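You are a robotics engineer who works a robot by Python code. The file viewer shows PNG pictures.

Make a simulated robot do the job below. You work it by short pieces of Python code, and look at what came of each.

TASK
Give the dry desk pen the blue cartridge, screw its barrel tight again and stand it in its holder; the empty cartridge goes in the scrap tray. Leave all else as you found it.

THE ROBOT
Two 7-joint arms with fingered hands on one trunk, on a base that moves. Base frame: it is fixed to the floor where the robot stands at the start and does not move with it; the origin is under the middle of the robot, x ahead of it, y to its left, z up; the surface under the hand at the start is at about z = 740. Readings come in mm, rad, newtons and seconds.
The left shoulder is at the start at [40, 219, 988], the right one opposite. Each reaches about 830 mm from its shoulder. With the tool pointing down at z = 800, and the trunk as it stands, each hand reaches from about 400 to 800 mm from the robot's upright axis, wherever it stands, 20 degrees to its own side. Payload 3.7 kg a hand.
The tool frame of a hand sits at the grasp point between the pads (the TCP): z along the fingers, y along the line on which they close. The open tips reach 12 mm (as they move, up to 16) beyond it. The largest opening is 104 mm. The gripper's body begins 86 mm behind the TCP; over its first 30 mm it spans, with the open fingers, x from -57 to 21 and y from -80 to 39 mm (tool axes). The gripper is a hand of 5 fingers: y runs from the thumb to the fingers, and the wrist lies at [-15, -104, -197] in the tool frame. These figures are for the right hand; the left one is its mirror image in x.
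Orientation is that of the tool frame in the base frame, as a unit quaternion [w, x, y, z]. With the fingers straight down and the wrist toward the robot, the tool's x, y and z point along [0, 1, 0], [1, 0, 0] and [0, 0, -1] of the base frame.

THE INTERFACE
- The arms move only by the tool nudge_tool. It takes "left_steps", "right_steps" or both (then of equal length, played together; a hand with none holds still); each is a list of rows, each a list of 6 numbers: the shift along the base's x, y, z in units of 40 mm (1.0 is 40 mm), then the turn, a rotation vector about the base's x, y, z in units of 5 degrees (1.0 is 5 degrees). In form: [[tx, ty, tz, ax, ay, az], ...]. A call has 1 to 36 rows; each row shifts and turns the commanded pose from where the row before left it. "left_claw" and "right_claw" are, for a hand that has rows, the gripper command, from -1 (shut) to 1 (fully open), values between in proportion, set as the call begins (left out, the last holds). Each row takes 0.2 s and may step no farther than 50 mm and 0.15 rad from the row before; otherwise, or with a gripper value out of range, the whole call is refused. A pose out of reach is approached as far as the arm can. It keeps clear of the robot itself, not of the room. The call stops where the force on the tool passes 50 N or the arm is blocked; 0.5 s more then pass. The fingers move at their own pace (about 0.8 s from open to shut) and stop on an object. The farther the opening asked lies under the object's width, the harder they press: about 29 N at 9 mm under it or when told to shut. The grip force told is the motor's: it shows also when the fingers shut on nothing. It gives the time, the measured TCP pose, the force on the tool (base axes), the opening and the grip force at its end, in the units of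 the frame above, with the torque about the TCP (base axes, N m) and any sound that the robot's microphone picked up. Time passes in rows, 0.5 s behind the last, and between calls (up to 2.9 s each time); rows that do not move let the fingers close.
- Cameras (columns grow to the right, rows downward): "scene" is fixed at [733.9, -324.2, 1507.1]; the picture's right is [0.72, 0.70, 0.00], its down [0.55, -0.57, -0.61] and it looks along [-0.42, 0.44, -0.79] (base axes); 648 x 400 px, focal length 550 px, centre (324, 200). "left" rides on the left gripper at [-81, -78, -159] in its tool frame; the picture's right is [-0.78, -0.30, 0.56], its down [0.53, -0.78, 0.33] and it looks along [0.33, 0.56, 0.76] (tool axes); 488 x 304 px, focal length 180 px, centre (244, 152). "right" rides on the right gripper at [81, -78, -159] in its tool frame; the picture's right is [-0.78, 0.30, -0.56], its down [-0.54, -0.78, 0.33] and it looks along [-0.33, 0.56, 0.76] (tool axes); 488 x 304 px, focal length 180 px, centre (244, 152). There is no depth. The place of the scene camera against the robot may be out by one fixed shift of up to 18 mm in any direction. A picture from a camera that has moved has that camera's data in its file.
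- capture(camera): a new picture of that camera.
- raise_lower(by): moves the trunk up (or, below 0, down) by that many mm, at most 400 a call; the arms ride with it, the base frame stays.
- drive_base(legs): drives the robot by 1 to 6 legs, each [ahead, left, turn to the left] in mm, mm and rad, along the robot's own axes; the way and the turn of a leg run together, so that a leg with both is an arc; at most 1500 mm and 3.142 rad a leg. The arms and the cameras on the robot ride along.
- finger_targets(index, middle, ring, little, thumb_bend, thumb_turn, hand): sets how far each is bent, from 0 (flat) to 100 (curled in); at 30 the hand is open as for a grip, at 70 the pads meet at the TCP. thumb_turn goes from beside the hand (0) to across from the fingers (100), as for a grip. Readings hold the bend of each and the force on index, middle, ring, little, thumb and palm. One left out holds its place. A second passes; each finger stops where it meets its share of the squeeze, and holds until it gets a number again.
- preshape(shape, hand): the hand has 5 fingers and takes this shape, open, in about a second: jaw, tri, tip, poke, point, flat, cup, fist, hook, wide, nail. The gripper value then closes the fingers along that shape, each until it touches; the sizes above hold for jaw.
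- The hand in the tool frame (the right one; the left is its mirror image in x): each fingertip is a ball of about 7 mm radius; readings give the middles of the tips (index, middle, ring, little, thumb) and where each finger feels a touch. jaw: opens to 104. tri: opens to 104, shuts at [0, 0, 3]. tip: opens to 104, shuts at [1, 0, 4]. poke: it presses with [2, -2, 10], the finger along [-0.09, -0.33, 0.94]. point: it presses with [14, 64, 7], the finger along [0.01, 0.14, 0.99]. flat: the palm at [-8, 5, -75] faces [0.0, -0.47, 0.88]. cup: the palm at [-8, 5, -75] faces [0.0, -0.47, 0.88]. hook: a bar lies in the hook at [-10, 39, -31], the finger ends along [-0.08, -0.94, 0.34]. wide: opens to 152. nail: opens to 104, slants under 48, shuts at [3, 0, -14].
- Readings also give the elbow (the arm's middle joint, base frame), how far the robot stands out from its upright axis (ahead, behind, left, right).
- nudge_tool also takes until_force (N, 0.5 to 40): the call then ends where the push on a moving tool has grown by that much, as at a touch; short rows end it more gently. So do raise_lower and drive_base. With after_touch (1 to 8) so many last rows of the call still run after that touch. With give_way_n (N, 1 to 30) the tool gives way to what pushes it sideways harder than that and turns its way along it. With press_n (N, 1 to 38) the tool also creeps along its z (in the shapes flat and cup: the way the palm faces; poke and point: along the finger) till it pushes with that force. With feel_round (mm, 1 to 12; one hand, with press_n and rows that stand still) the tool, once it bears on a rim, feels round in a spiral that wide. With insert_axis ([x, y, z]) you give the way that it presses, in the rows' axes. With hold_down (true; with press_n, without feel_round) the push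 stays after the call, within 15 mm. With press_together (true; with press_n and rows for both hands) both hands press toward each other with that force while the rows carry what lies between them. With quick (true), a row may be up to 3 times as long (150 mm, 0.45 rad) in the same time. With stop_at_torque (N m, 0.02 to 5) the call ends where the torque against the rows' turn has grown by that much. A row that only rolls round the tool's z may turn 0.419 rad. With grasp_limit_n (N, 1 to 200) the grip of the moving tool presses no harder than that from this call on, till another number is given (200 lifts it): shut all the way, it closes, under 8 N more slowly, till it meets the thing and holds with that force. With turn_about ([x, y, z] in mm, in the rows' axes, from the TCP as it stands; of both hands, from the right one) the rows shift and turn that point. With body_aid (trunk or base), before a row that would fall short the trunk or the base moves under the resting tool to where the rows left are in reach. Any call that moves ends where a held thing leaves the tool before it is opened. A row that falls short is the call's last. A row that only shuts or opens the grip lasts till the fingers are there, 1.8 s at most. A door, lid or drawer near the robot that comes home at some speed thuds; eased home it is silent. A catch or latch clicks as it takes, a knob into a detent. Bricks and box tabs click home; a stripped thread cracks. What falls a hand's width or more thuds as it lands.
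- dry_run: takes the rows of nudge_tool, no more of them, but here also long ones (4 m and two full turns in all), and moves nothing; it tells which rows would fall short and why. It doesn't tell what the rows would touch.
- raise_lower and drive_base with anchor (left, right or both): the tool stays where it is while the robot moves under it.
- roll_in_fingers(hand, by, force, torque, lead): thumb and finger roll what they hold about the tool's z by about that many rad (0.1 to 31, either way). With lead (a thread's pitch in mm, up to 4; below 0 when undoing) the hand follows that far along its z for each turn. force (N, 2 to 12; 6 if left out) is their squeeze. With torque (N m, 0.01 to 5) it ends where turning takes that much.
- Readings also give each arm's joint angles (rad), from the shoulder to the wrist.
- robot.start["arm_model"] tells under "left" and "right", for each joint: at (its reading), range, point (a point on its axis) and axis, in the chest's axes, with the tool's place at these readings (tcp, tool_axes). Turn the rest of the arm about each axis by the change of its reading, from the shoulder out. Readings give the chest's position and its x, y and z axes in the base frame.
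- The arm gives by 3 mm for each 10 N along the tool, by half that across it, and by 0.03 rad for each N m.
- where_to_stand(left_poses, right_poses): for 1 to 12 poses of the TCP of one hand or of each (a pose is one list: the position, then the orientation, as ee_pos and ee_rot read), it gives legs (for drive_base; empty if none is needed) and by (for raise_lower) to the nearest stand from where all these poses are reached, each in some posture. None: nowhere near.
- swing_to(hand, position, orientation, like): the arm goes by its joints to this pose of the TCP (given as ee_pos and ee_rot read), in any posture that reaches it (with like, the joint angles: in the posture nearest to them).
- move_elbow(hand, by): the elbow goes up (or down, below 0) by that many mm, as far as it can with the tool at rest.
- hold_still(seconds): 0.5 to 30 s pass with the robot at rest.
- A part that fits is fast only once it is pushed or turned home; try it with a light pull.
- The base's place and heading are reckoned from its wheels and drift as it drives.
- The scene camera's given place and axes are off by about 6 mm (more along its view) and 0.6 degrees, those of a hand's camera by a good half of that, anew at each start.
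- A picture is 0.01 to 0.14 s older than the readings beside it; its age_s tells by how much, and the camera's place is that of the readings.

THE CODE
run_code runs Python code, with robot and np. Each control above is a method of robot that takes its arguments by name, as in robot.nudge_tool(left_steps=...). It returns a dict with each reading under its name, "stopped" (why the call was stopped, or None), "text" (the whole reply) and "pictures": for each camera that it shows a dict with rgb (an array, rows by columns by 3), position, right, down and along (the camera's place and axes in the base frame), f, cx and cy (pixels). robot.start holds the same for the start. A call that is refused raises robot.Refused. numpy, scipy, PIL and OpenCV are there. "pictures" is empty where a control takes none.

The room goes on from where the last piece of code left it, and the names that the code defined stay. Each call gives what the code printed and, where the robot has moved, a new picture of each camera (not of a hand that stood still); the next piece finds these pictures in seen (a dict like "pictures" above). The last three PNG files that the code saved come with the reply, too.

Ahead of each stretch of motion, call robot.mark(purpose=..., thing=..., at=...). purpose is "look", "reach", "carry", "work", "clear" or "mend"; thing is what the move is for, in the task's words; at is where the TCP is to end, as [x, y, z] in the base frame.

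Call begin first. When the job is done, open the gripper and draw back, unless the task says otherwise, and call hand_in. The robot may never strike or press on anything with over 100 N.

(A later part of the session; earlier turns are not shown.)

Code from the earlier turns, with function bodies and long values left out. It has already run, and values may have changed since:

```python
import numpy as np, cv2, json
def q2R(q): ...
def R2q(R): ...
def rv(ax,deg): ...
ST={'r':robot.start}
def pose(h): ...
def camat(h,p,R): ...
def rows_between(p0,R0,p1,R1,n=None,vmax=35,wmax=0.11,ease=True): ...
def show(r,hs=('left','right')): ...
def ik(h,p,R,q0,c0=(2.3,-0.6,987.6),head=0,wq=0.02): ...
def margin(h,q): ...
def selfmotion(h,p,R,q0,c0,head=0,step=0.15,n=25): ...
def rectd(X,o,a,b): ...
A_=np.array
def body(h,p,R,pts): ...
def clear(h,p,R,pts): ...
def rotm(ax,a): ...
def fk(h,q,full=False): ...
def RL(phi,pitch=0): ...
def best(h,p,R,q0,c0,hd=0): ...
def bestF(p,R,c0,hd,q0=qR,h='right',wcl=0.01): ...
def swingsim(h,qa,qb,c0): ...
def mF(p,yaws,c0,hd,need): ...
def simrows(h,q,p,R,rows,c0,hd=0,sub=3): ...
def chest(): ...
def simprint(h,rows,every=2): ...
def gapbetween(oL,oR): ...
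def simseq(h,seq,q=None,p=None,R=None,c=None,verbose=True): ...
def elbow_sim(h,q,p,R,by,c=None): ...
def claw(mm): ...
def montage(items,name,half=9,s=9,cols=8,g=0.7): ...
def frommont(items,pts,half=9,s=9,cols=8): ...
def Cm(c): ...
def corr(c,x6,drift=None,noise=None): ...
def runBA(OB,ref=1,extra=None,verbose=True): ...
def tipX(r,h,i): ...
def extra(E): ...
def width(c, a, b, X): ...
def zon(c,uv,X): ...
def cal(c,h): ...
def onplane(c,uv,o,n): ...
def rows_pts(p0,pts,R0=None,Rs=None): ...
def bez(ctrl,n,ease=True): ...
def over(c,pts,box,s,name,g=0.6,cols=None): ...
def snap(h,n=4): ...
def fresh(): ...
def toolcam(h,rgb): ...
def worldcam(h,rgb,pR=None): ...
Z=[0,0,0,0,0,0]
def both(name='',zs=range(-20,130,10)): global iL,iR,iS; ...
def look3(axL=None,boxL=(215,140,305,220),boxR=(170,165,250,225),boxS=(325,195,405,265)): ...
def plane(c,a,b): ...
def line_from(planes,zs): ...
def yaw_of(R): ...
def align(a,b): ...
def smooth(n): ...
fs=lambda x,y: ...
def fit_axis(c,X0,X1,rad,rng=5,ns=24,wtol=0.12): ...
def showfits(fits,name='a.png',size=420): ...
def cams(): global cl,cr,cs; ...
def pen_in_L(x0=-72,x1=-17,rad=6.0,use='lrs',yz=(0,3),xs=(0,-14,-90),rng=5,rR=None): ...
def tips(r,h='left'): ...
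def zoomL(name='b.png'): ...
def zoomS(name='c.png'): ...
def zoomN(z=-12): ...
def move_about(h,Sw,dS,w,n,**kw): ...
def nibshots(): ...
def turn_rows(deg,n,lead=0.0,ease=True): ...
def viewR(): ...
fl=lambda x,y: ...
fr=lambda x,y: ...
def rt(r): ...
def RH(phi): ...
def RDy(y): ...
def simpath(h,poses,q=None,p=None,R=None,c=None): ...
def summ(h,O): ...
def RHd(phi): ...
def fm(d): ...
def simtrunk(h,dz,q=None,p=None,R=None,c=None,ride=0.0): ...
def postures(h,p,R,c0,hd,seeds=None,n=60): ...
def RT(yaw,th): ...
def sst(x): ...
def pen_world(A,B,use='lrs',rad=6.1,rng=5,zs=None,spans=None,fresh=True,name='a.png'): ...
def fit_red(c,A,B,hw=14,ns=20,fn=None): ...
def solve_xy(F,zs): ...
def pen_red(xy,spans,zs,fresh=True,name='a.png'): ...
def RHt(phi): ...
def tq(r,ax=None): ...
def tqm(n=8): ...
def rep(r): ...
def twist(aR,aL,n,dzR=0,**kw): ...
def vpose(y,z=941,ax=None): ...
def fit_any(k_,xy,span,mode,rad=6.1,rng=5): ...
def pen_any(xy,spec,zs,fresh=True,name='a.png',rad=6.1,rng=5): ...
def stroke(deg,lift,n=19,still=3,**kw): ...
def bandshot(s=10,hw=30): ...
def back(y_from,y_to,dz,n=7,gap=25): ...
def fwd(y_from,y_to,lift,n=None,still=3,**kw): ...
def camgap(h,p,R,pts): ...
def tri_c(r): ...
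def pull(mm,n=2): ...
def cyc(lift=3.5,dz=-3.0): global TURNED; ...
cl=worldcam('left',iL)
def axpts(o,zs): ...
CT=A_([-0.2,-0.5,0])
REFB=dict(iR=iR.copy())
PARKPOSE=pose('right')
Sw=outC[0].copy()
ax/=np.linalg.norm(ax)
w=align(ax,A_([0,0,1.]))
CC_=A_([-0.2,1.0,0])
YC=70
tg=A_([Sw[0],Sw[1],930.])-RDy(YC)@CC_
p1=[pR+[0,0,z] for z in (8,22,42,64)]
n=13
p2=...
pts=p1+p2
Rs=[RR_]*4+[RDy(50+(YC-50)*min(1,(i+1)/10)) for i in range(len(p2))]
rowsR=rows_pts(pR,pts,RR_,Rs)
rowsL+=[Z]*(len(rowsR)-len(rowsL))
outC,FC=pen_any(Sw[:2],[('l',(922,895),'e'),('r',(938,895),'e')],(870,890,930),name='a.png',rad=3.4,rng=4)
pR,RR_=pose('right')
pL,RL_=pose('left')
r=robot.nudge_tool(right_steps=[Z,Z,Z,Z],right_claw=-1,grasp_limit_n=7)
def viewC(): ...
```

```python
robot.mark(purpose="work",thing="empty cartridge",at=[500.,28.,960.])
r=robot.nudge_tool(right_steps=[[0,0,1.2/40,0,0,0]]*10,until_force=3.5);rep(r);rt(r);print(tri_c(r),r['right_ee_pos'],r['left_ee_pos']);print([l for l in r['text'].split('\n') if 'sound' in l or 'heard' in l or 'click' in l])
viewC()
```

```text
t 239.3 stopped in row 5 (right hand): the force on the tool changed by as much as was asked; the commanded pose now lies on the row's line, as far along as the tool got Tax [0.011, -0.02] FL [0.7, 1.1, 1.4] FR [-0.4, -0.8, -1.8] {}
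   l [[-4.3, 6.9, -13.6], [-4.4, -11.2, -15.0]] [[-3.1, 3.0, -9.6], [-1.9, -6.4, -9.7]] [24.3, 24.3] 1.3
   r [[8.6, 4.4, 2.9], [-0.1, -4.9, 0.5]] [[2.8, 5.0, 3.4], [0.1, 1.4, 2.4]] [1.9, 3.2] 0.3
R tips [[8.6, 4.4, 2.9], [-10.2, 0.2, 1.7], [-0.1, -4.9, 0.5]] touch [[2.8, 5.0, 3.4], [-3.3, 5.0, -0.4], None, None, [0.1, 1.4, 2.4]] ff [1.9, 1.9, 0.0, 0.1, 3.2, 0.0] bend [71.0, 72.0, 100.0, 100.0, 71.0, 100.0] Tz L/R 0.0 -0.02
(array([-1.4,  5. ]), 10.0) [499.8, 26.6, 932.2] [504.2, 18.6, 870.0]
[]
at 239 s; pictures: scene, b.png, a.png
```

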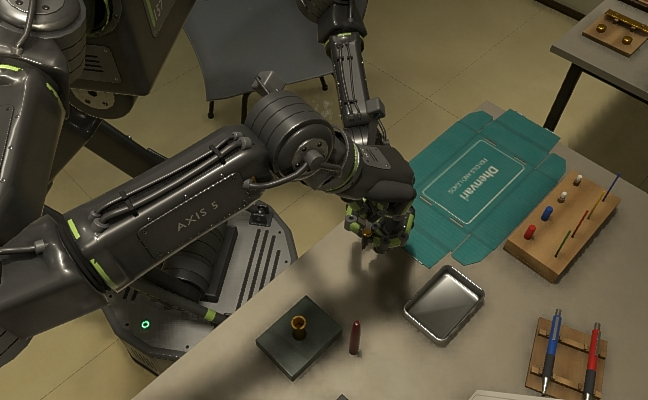

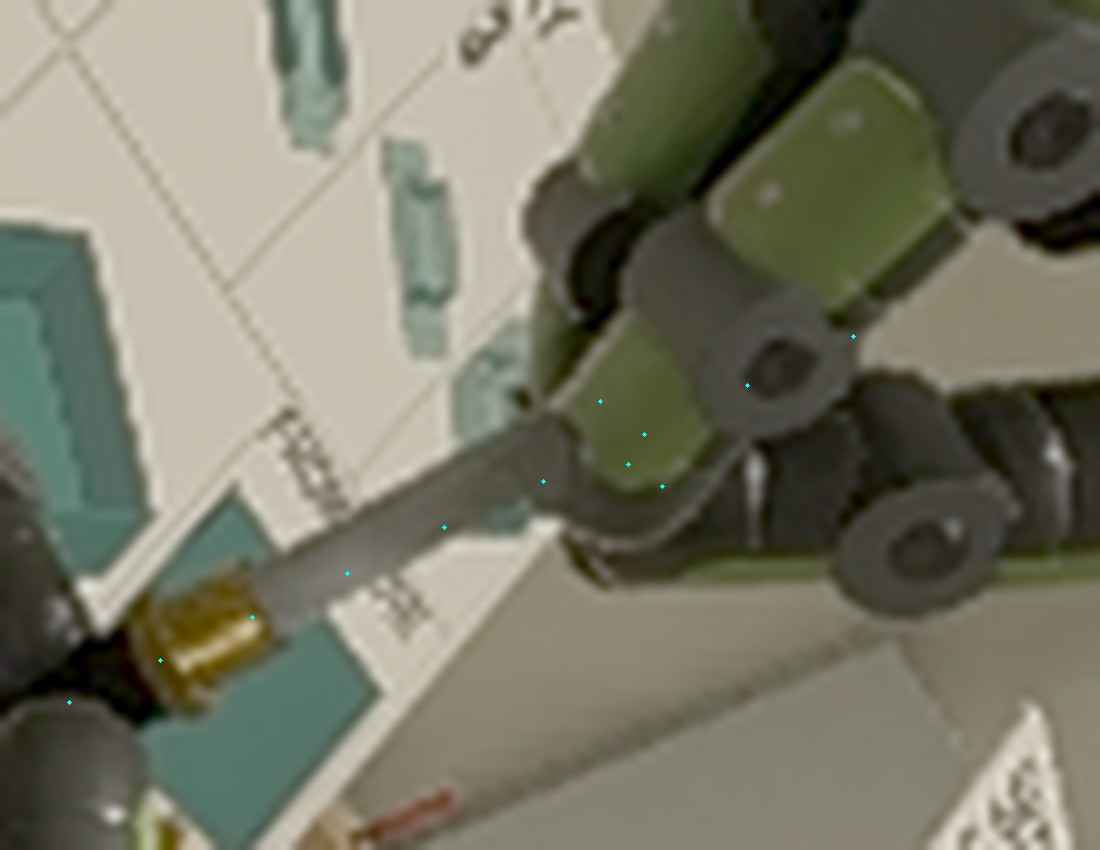

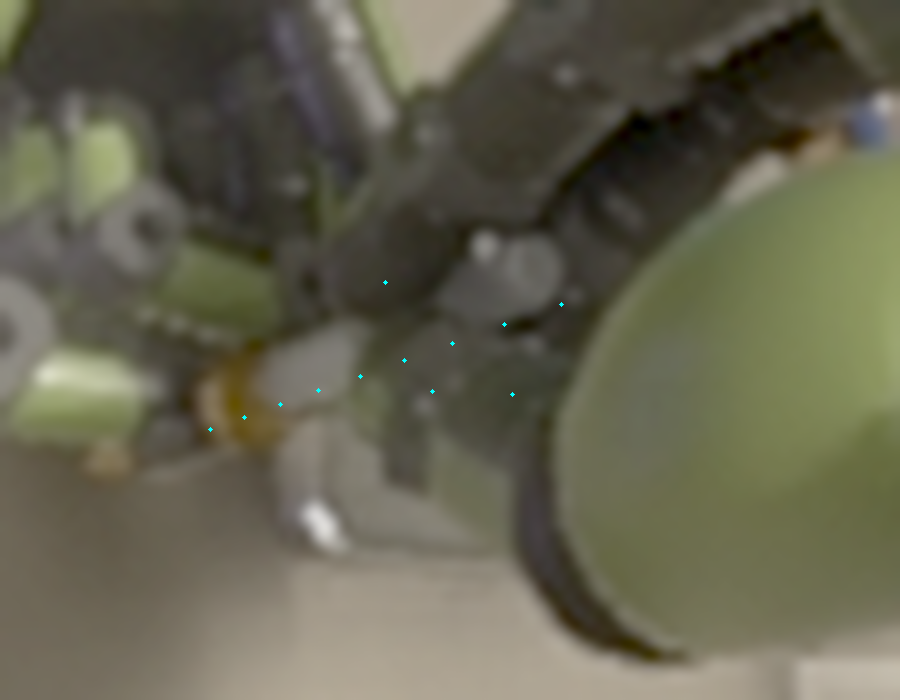

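```python
robot.mark(purpose="mend",thing="empty cartridge",at=[500.,28.,931.])
r=robot.nudge_tool(right_steps=[Z,[0,0,6/40,0,0,0],[0,0,12/40,0,0,0],[0,0,9/40,0,0,0]],right_claw=claw(30));rep(r)
r=robot.preshape(shape='tip',hand='right');show(r);print(r['right_fingertips'])
outC,FC=pen_any((499,28.5),[('l',(938,895),'e'),('r',(938,895),'e'),('s',(935,897),'e')],(870,890,930),name='a.png',rad=3.4,rng=4)
solve_xy(FC[:2],(870,890,930))
pR,RR_=pose('right');pL,RL_=pose('left')
for o in outC: print((RL_.T@(o-pL)).round(1),(RR_.T@(o-pR)).round(1))
over(cl,axpts(outC,range(860,946,5)),(225,130,335,200),10,'c.png',0.55)
```

```text
t 241.1 None Tax [-0.011, -0.02] FL [-0.1, -0.1, -0.4] FR [-0.2, 0.2, -0.7] {}
   l [[-4.3, 6.9, -13.6], [-4.4, -11.2, -15.0]] [[-2.9, 2.6, -10.2], [-2.9, -7.3, -9.8]] [24.0, 24.3] 1.9
   r [[9.0, 21.8, 3.5], [0.0, -23.3, 2.9]] None [0.1, 0.0] 29.7
t 242.0 stopped None
left pos [504.1, 18.3, 869.6] rot [0.597, 0.394, 0.505, -0.483] F [0.1, -0.2, -0.5] T [0.0, -0.01, -0.01] gap 1.9 gf 24.8 ff [24.0, 0.0, 0.0, 0.1, 24.2, 0.1]
right pos [499.2, 28.1, 959.5] rot [-0.001, 0.173, 0.985, 0.003] F [0.5, -0.4, 0.0] T [0.02, 0.01, -0.01] gap 103.9 gf 0.0 ff [0.0, 0.0, 0.0, 0.1, 0.0, 0.1]
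   left_touch [[-3.2, 3.2, -9.3], None, None, None, [-2.8, -6.4, -9.8]]
[[0.6, 57.9, 1.8], [-8.5, -3.3, -42.6], [-24.4, -6.3, -55.1], [-36.2, -8.1, -62.4], [-0.8, -58.5, 2.4]]
[((4.0, 1.5), 1.04, [0.78, 0.63, -0.05]), ((2.8, 1.5), 1.08, [-0.49, 0.87, -0.03]), ((-4.0, -2.7), 1.08, [-0.84, -0.54, 0.04])]
z 870 [499.5  30.1] res [ 1.2 -0.1  1.2]
z 890 [499.9  31. ] res [ 1.1 -0.1  1.1]
z 930 [500.8  32.8] res [ 1.  -0.1  1. ]
z 870 [498.3  29.6] res [-0.  0.]
z 890 [498.8  30.5] res [0. 0.]
z 930 [499.8  32.4] res [-0.  0.]
[ -2.6  -1.9 -12.3] [ 0.2  1.5 89.5]
[-22.4  -1.6  -9.5] [ 0.1  2.6 69.5]
[-62.1  -1.1  -3.8] [ 0.   4.8 29.5]
at 242 s; pictures: scene, right, a.png, c.png
```

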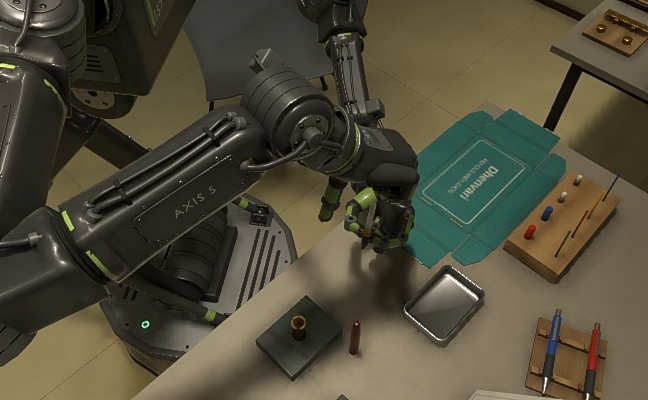

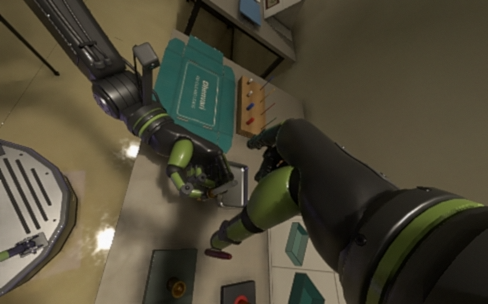

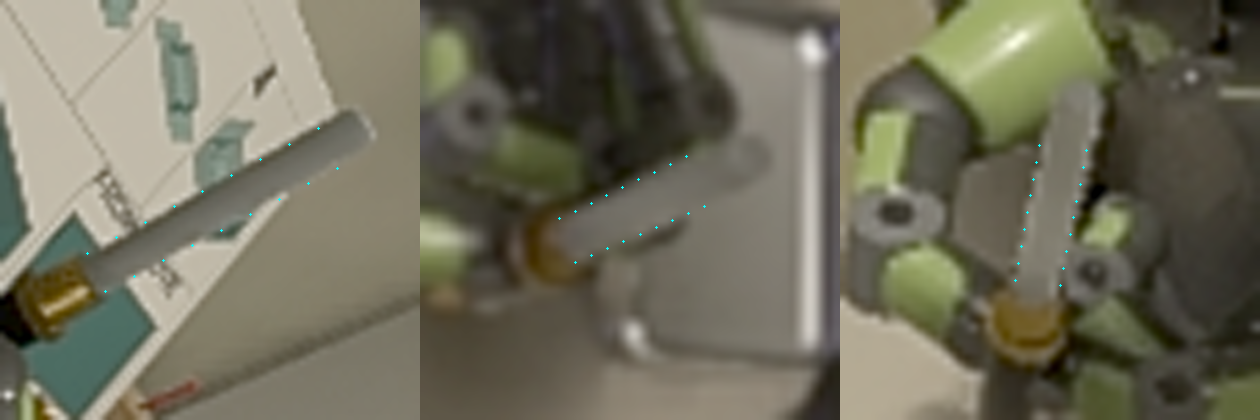

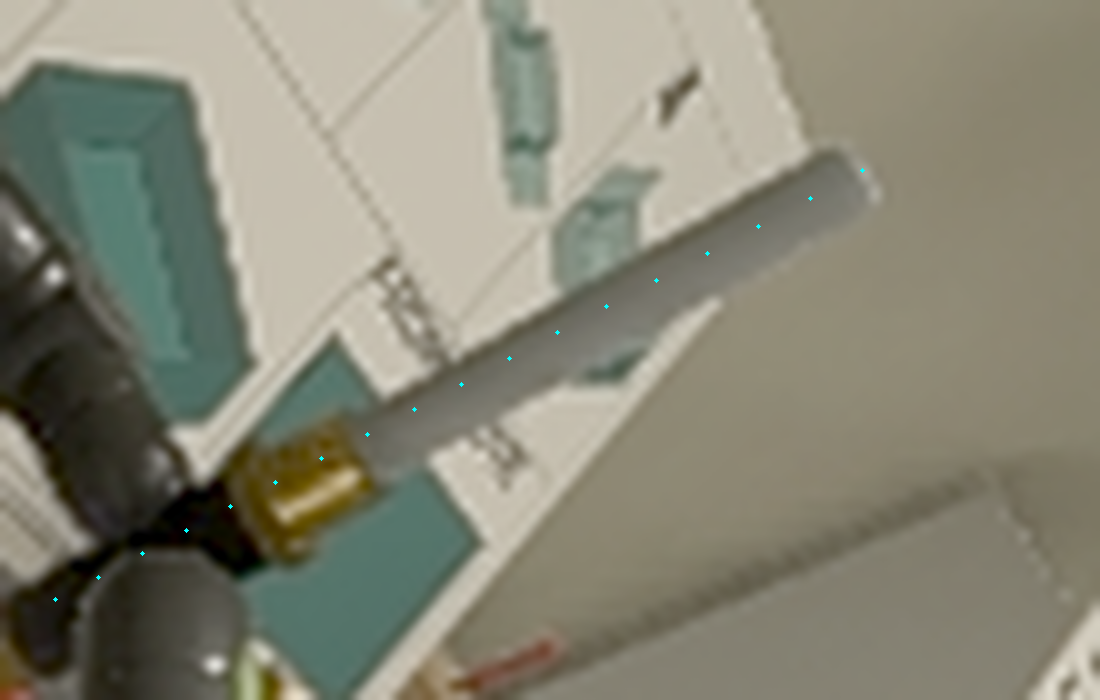

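```python
def on_plane_L(F,x,zprior):
    pL,RL_=pose('left');p_=RL_.T@(F['plane'][0]-pL);n_=RL_.T@F['plane'][1];y=(n_@p_-n_[0]*x-n_[2]*zprior)/n_[1];return A_([x,y,zprior]),pL+RL_@[x,y,zprior]
for x in (-3.3,-62): print(on_plane_L(FC[0],x,-9+0.15*(-3.3-x)))
Cw=on_plane_L(FC[0],-62,-0.2)[1];TP=A_([0.5,0,0]);YC=120
tg=A_([Cw[0],Cw[1],932.5])-RDy(YC)@TP;pR,RR_=pose('right')
rowsR=rows_between(pR,RR_,tg,RDy(YC),n=8)
robot.mark(purpose="reach",thing="empty cartridge",at=[float(v) for v in tg.round()])
r=robot.nudge_tool(right_steps=rowsR,right_claw=claw(20));rep(r);print(r['right_ee_pos'],r['right_fingertips'])
outC,FC=pen_any(Cw[:2],[('l',(918,895),'e'),('r',(940,895),'e')],(870,890,929),name='c.png',rad=3.4,rng=5)
pR,RR_=pose('right');pL,RL_=pose('left')
for o in outC: print((RL_.T@(o-pL)).round(1),(RR_.T@(o-pR)).round(1))
CC_=TP
def viewT(fresh=True):
    if fresh: cams()
    pR,RR_=pose('right');ft=A_(ST['r']['right_fingertips'])[[0,4]]
    over(cl,[pR+RR_@(TP+[0,0,z]) for z in range(-20,70,10)]+[pR+RR_@t for t in ft],(235,115,345,200),10,'b.png',0.55)
    over(toolcam('right',iR),[TP+[0,0,z] for z in range(-20,61,10)]+list(ft),(195,150,285,220),10,'a.png',0.5)
viewT(False)
```

```text
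(array([-3.3       , -1.70317665, -9.        ]), array([500.36157293,  27.13501743, 871.26055434]))
(array([-62.        ,  -0.35504768,  -0.195     ]), array([502.26399697,  29.49142139, 930.55527265]))
t 244.1 None Tax [0.012, -0.031] FL [0.3, -0.1, -0.1] FR [0.1, -0.2, -0.6] {}
   l [[-4.3, 6.9, -13.6], [-3.1, -10.8, -14.7]] [[-2.0, 2.7, -9.1], [-2.8, -7.4, -9.7]] [24.4, 24.2] 1.6
   r [[0.6, 13.2, 2.9], [0.4, -14.7, 2.4]] None [0.0, 0.0] 18.7
[504.2, 29.9, 933.2] [[0.6, 13.2, 2.9], [-9.1, -3.1, -48.3], [-24.7, -6.7, -57.5], [-35.6, -9.4, -62.9], [0.4, -14.7, 2.4]]
[((-2.7, -3.5), 1, [0.78, 0.62, -0.04]), ((1.4, 1.3), 1.08, [-0.97, 0.25, 0.0])]
z 870 [499.6  26.1] res [ 0. -0.]
z 890 [499.9  26.9] res [ 0. -0.]
z 929 [500.4  28.4] res [-0.  0.]
[-1.9 -2.5 -8.3] [ 5.7 -0.9 63.2]
[-21.7  -2.4  -5.5] [ 5.1 -0.4 43.2]
[-60.3  -2.2   0.1] [4.  0.6 4.2]
at 244 s; pictures: scene, right, c.png, b.png, a.png
```

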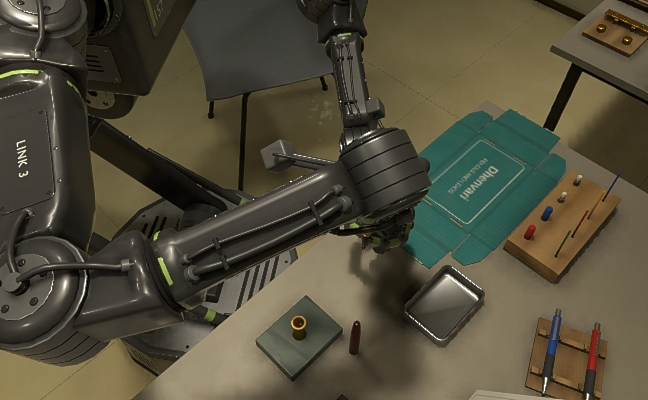

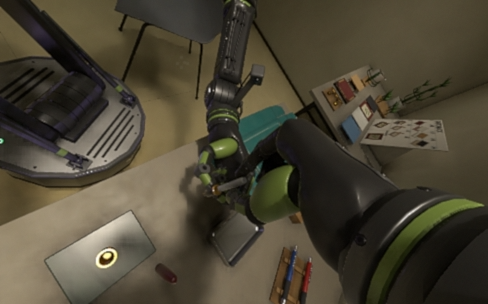

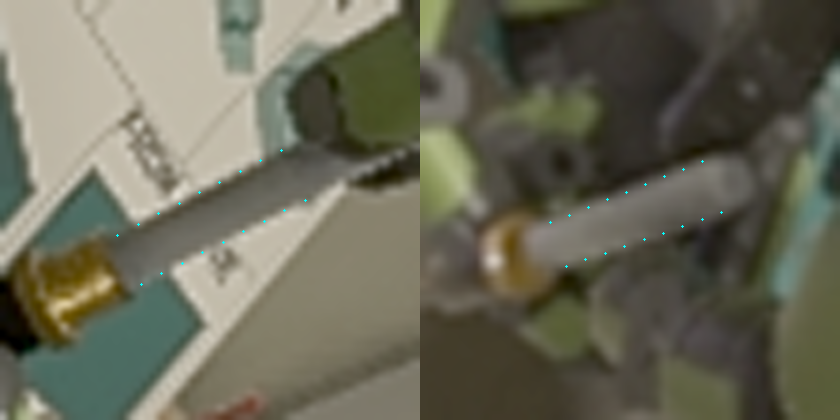

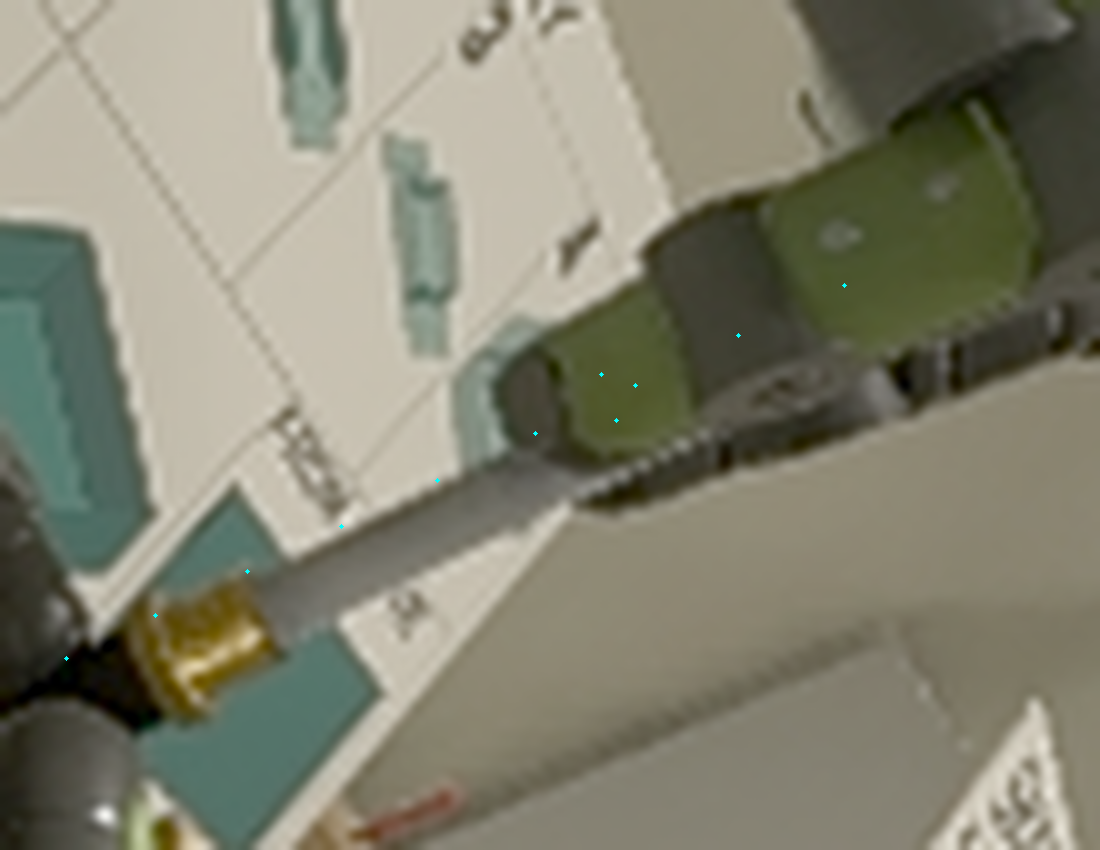

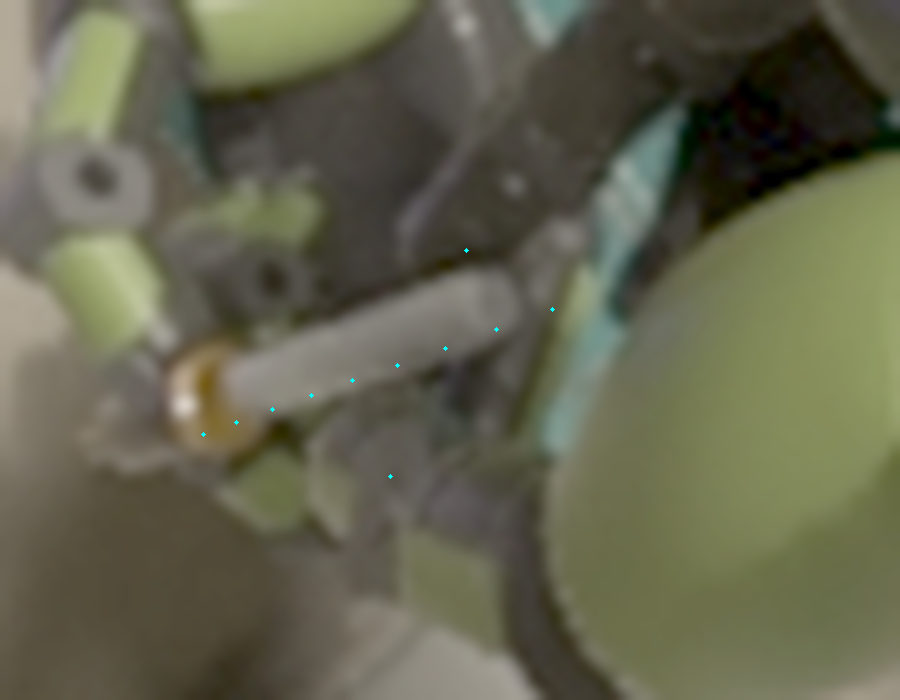

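```python
dc=RR_@A_([3.6,0.3,0])
r=robot.nudge_tool(right_steps=[list(dc/40)+[0,0,0]]);ST['r']=r
outC,FC=pen_any((500,28),[('l',(918,895),'e'),('r',(940,895),'e')],(870,890,929),name='c.png',rad=3.4,rng=5)
pR,RR_=pose('right');b=RR_.T@(outC[-1]-pR);print(b.round(1));REFT=dict(open=iR.copy(),b=b)
if abs(b[0]-0.5)<1.3:
    r=robot.nudge_tool(right_steps=[Z,Z,Z,Z],right_claw=-1,grasp_limit_n=8);rep(r);print(r.get('left_mean force'),r.get('right_mean force'))
viewT()
```

```text
[((-0.1, -0.5), 0.96, [0.79, 0.62, -0.02]), ((0.1, 0.6), 1.08, [-0.95, 0.3, 0.01])]
z 870 [498.9  28. ] res [-0.  0.]
z 890 [499.2  28.1] res [-0.  0.]
z 929 [499.8  28.3] res [-0.  0.]
[-0.7 -0.3  3.1]
t 246.5 None Tax [0.013, -0.0] FL [0.4, -0.1, 0.3] FR [-0.1, 0.5, -0.3] {}
   l [[-4.3, 6.9, -13.6], [-3.1, -10.8, -14.7]] [[-1.9, 2.8, -8.9], [-2.6, -6.9, -10.0]] [24.6, 23.8] 1.6
   r [[0.5, 7.0, 3.8], [-0.1, -8.7, 3.5]] [[-1.9, 3.3, 4.8], [-2.4, -2.9, 3.3]] [3.8, 3.3] 0.1
[0.29, 0.16, -0.01] [-0.08, -0.05, 0.18]
at 247 s; pictures: scene, right, c.png, b.png, a.png
```

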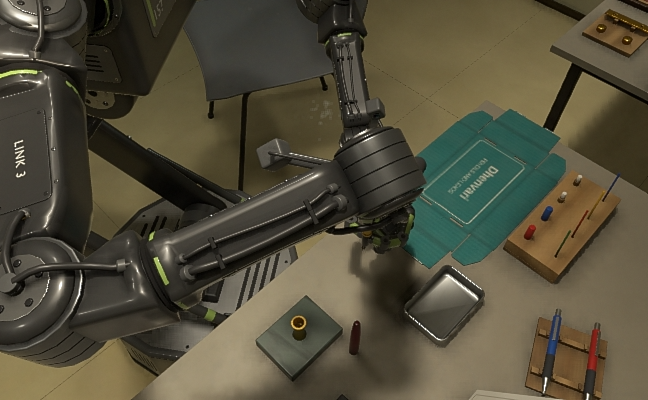

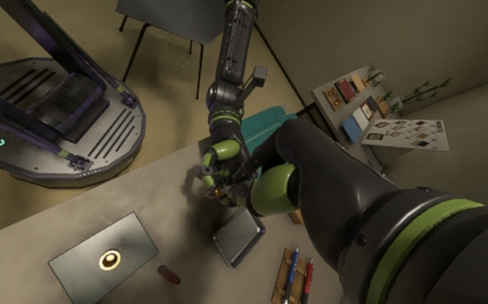

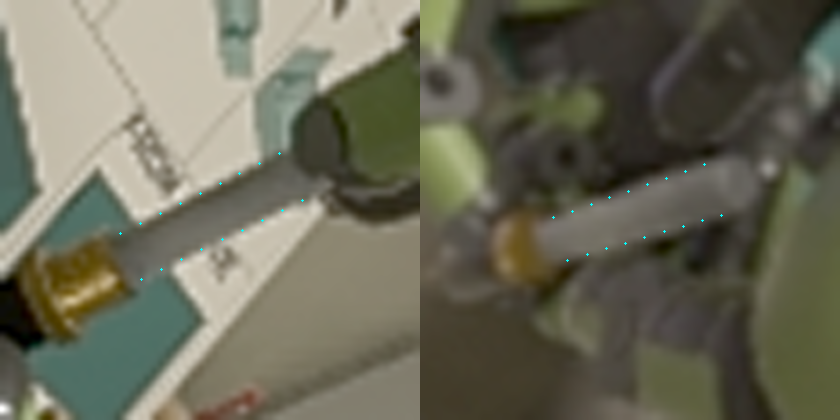

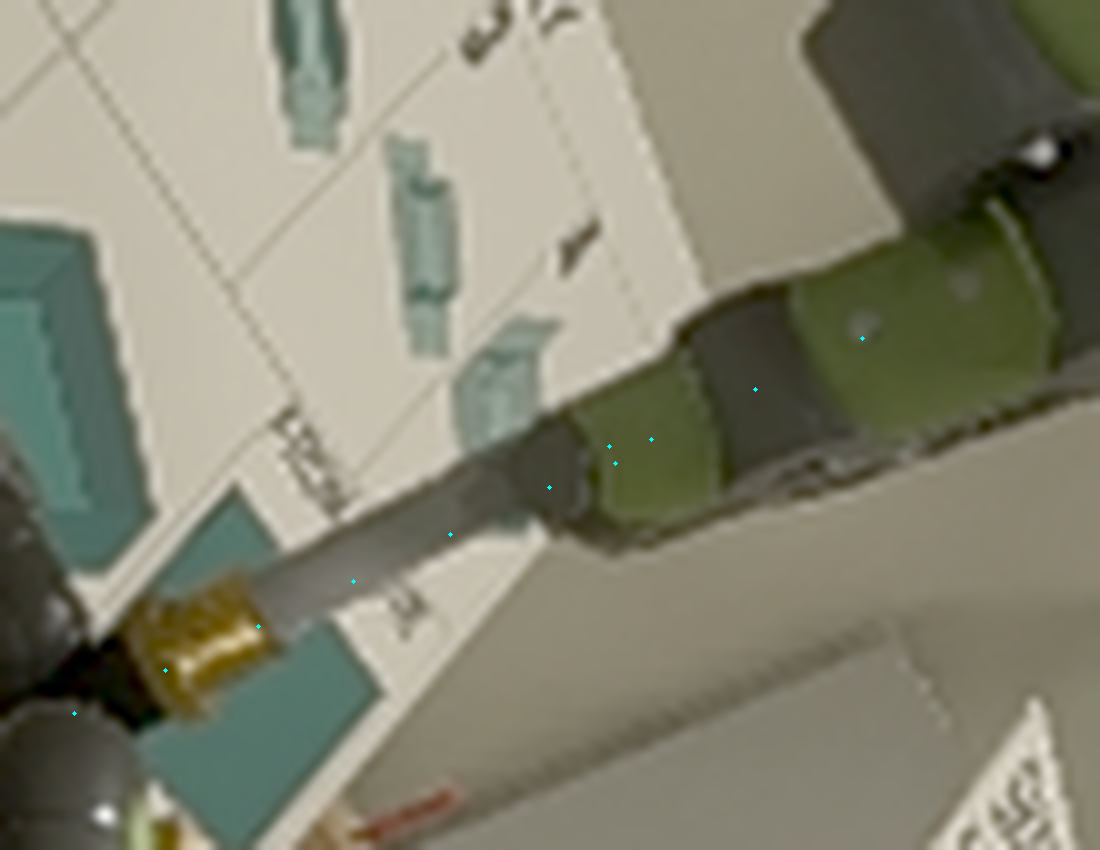

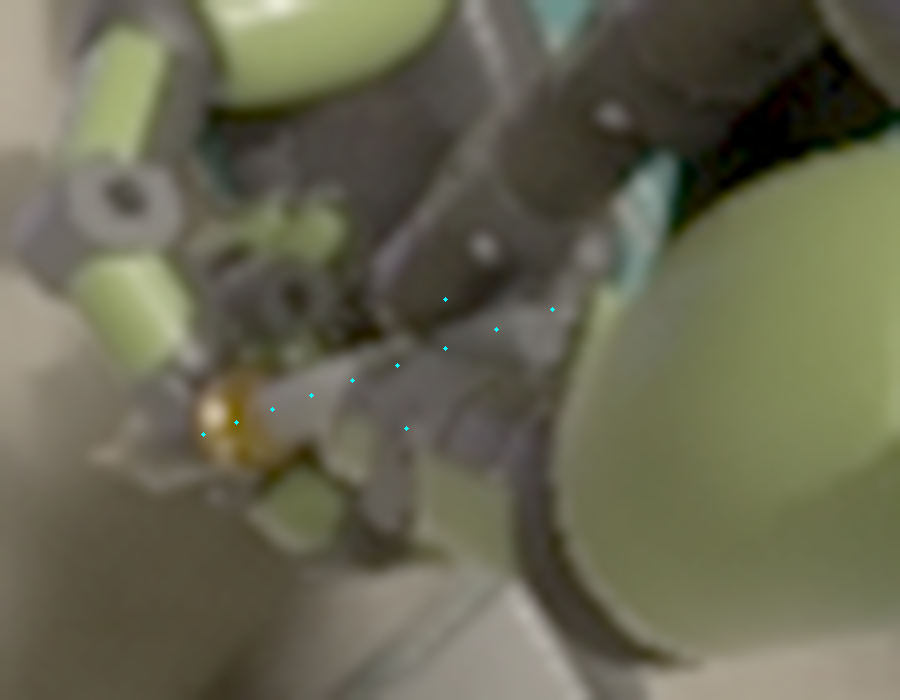

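```python
r=robot.hold_still(seconds=0.5);rep(r);print(r.get('left_mean force'),r.get('right_mean force'),r['right_finger_force'],r['right_bend']);viewT()
```

```text
t 247.0 None Tax [-0.005, 0.011] FL [0.3, 0.6, 0.6] FR [-1.7, -0.1, 0.1] {}
   l [[-4.3, 6.9, -13.6], [-3.1, -10.8, -14.7]] [[-2.4, 3.2, -8.4], [-3.2, -6.7, -10.1]] [24.7, 23.8] 1.6
   r [[0.5, 7.0, 3.8], [-0.1, -8.7, 3.5]] [[-1.6, 2.8, 4.5], [-1.2, -3.2, 2.9]] [3.8, 3.4] 0.0
[0.49, -0.26, 0.33] [-0.74, -0.76, -0.08] 3.6 [68.0, 98.0, 100.0, 100.0, 69.0, 100.0]
at 247 s; pictures: scene, b.png, a.png
```

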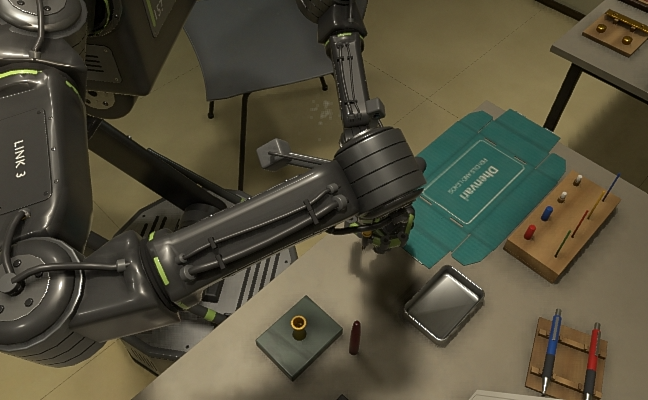

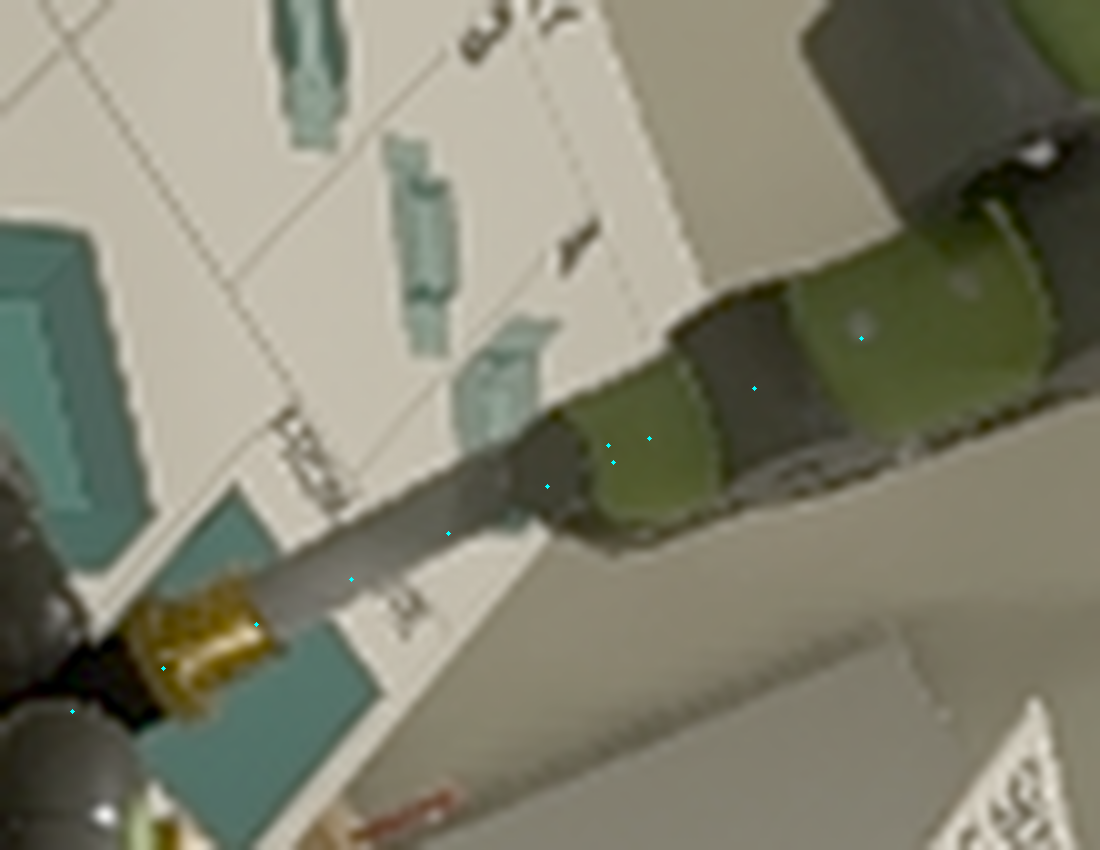

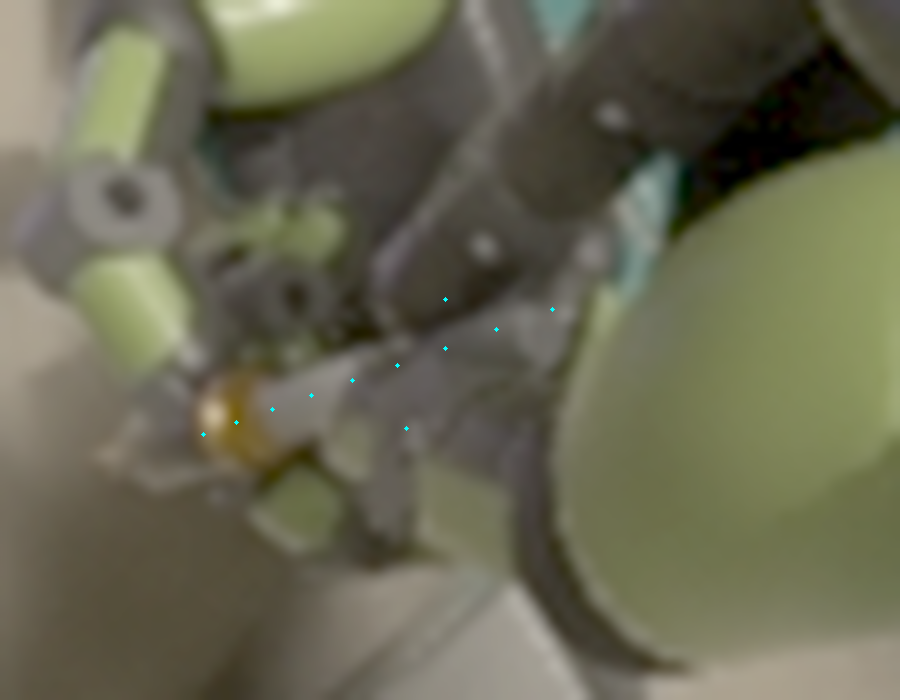

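```python
pR,RR_=pose('right');dc=RR_@A_([-2.0,0,0])
robot.mark(purpose="mend",thing="empty cartridge",at=[float(v) for v in (pR+dc).round()])
r=robot.nudge_tool(right_steps=[Z,list(dc/40)+[0,0,0]],right_claw=claw(14));rep(r)
outC,FC=pen_any((500,28),[('l',(918,895),'e'),('r',(940,895),'e')],(870,890,929),name='c.png',rad=3.4,rng=5)
pR,RR_=pose('right');b=RR_.T@(outC[-1]-pR);print(b.round(1));REFT=dict(open=iR.copy(),b=b,F=FC,pose=(pR,RR_))
r=robot.nudge_tool(right_steps=[Z,Z,Z,Z,Z],right_claw=-1,grasp_limit_n=11);rep(r);print(r.get('left_mean force'),r.get('right_mean force'),r['right_finger_force'])
viewT()
```

```text
t 248.5 None Tax [0.001, 0.039] FL [0.1, 0.0, 0.1] FR [0.3, -0.3, -0.8] {}
   l [[-4.3, 6.9, -13.6], [-3.1, -10.8, -14.7]] [[-2.0, 3.0, -9.6], [-3.0, -7.2, -9.9]] [24.3, 24.1] 1.6
   r [[1.4, 13.9, 3.3], [-0.3, -15.4, 3.2]] None [0.0, 0.0] 15.1
[((0.6, -0.4), 1, [0.78, 0.62, -0.04]), ((-0.5, 0.4), 1.08, [-0.95, 0.31, 0.02])]
z 870 [498.7  27.4] res [ 0. -0.]
z 890 [499.3  27.9] res [ 0. -0.]
z 929 [500.6  28.9] res [ 0. -0.]
[ 1.5 -1.   4.4]
t 250.6 None Tax [-0.023, -0.019] FL [-0.2, -0.3, 0.3] FR [-0.3, 0.0, -0.2] {}
   l [[-4.6, 6.7, -12.9], [-1.3, -11.0, -14.4]] [[-1.1, 2.7, -8.9], [-1.5, -6.3, -10.7]] [24.3, 24.4] 1.6
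   r [[0.6, 8.2, 4.2], [-0.5, -8.1, 3.1]] [[-0.2, 3.8, 4.4], [0.2, -2.8, 2.7]] [10.0, 10.2] 2.4
[-0.3, 0.31, 0.03] [-0.08, -0.43, 0.05] 10.8
at 251 s; pictures: scene, c.png, b.png, a.png
```

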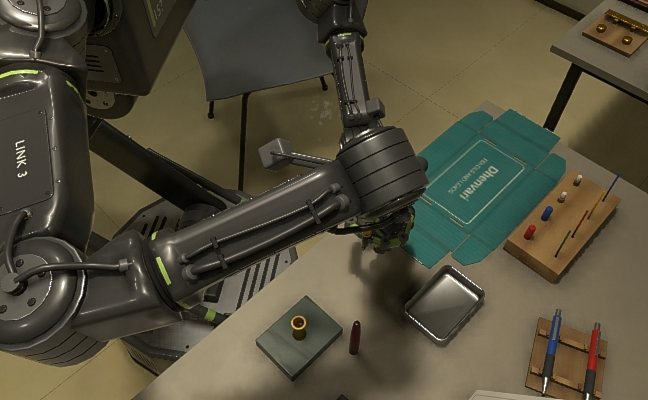

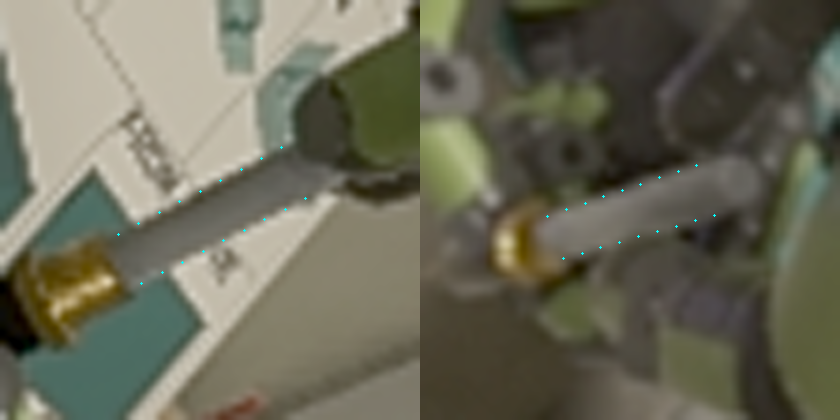

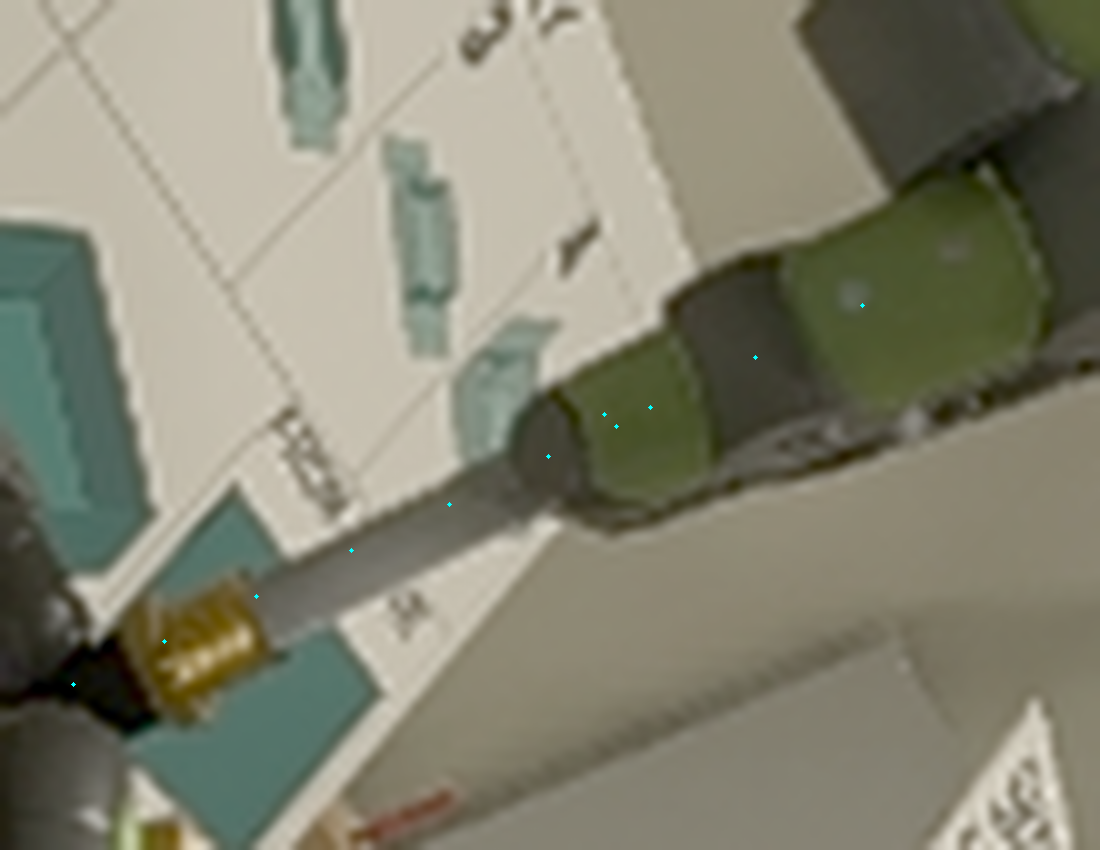

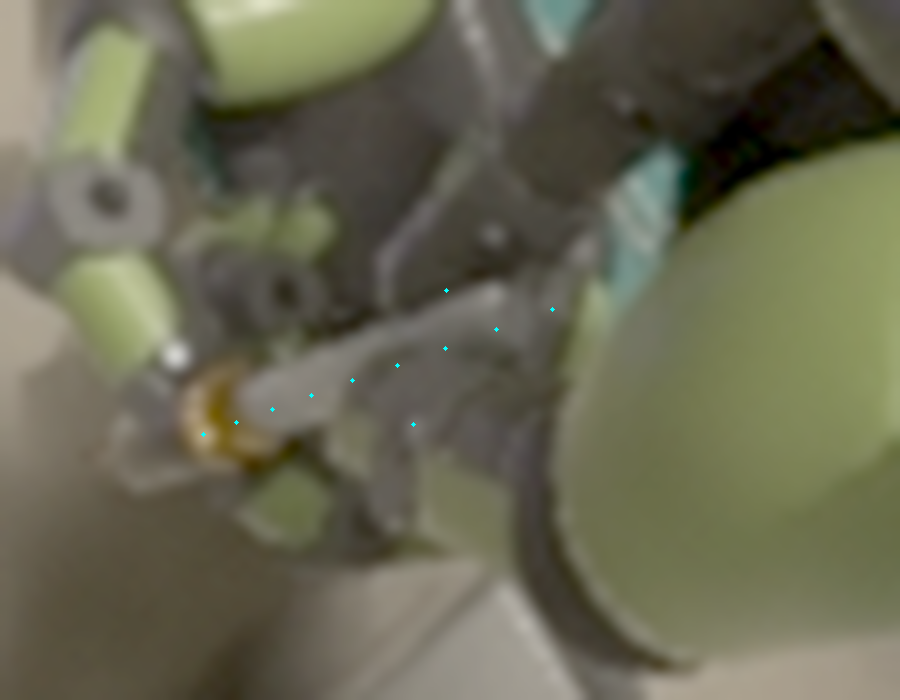

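```python
REFT['closed']=iR.copy()
robot.mark(purpose="work",thing="empty cartridge",at=[500.,29.,960.])
r=robot.nudge_tool(right_steps=[[0,0,1.5/40,0,0,0]]*14,until_force=7);rep(r);print(r['right_ee_pos'],r['left_ee_pos']);print([l for l in r['text'].split('\n') if 'sound' in l or 'heard' in l or 'click' in l])
viewT()
```

```text
t 253.8 None Tax [0.0, 0.011] FL [-0.7, -0.7, 0.2] FR [-1.3, -0.3, 0.3] {'heard': 'pop'}
   l [[-4.6, 6.7, -12.9], [-1.3, -11.0, -14.4]] [[-1.2, 3.3, -8.9], [-1.7, -8.1, -10.3]] [23.6, 23.9] 1.6
   r [[0.6, 8.2, 4.2], [-0.5, -8.1, 3.1]] [[-0.3, 3.9, 3.9], [-0.4, -2.5, 3.3]] [9.8, 9.7] 2.1
[502.8, 29.3, 954.8] [504.1, 18.2, 869.6]
['heard: pop']
at 254 s; pictures: scene, right, b.png, a.png
```

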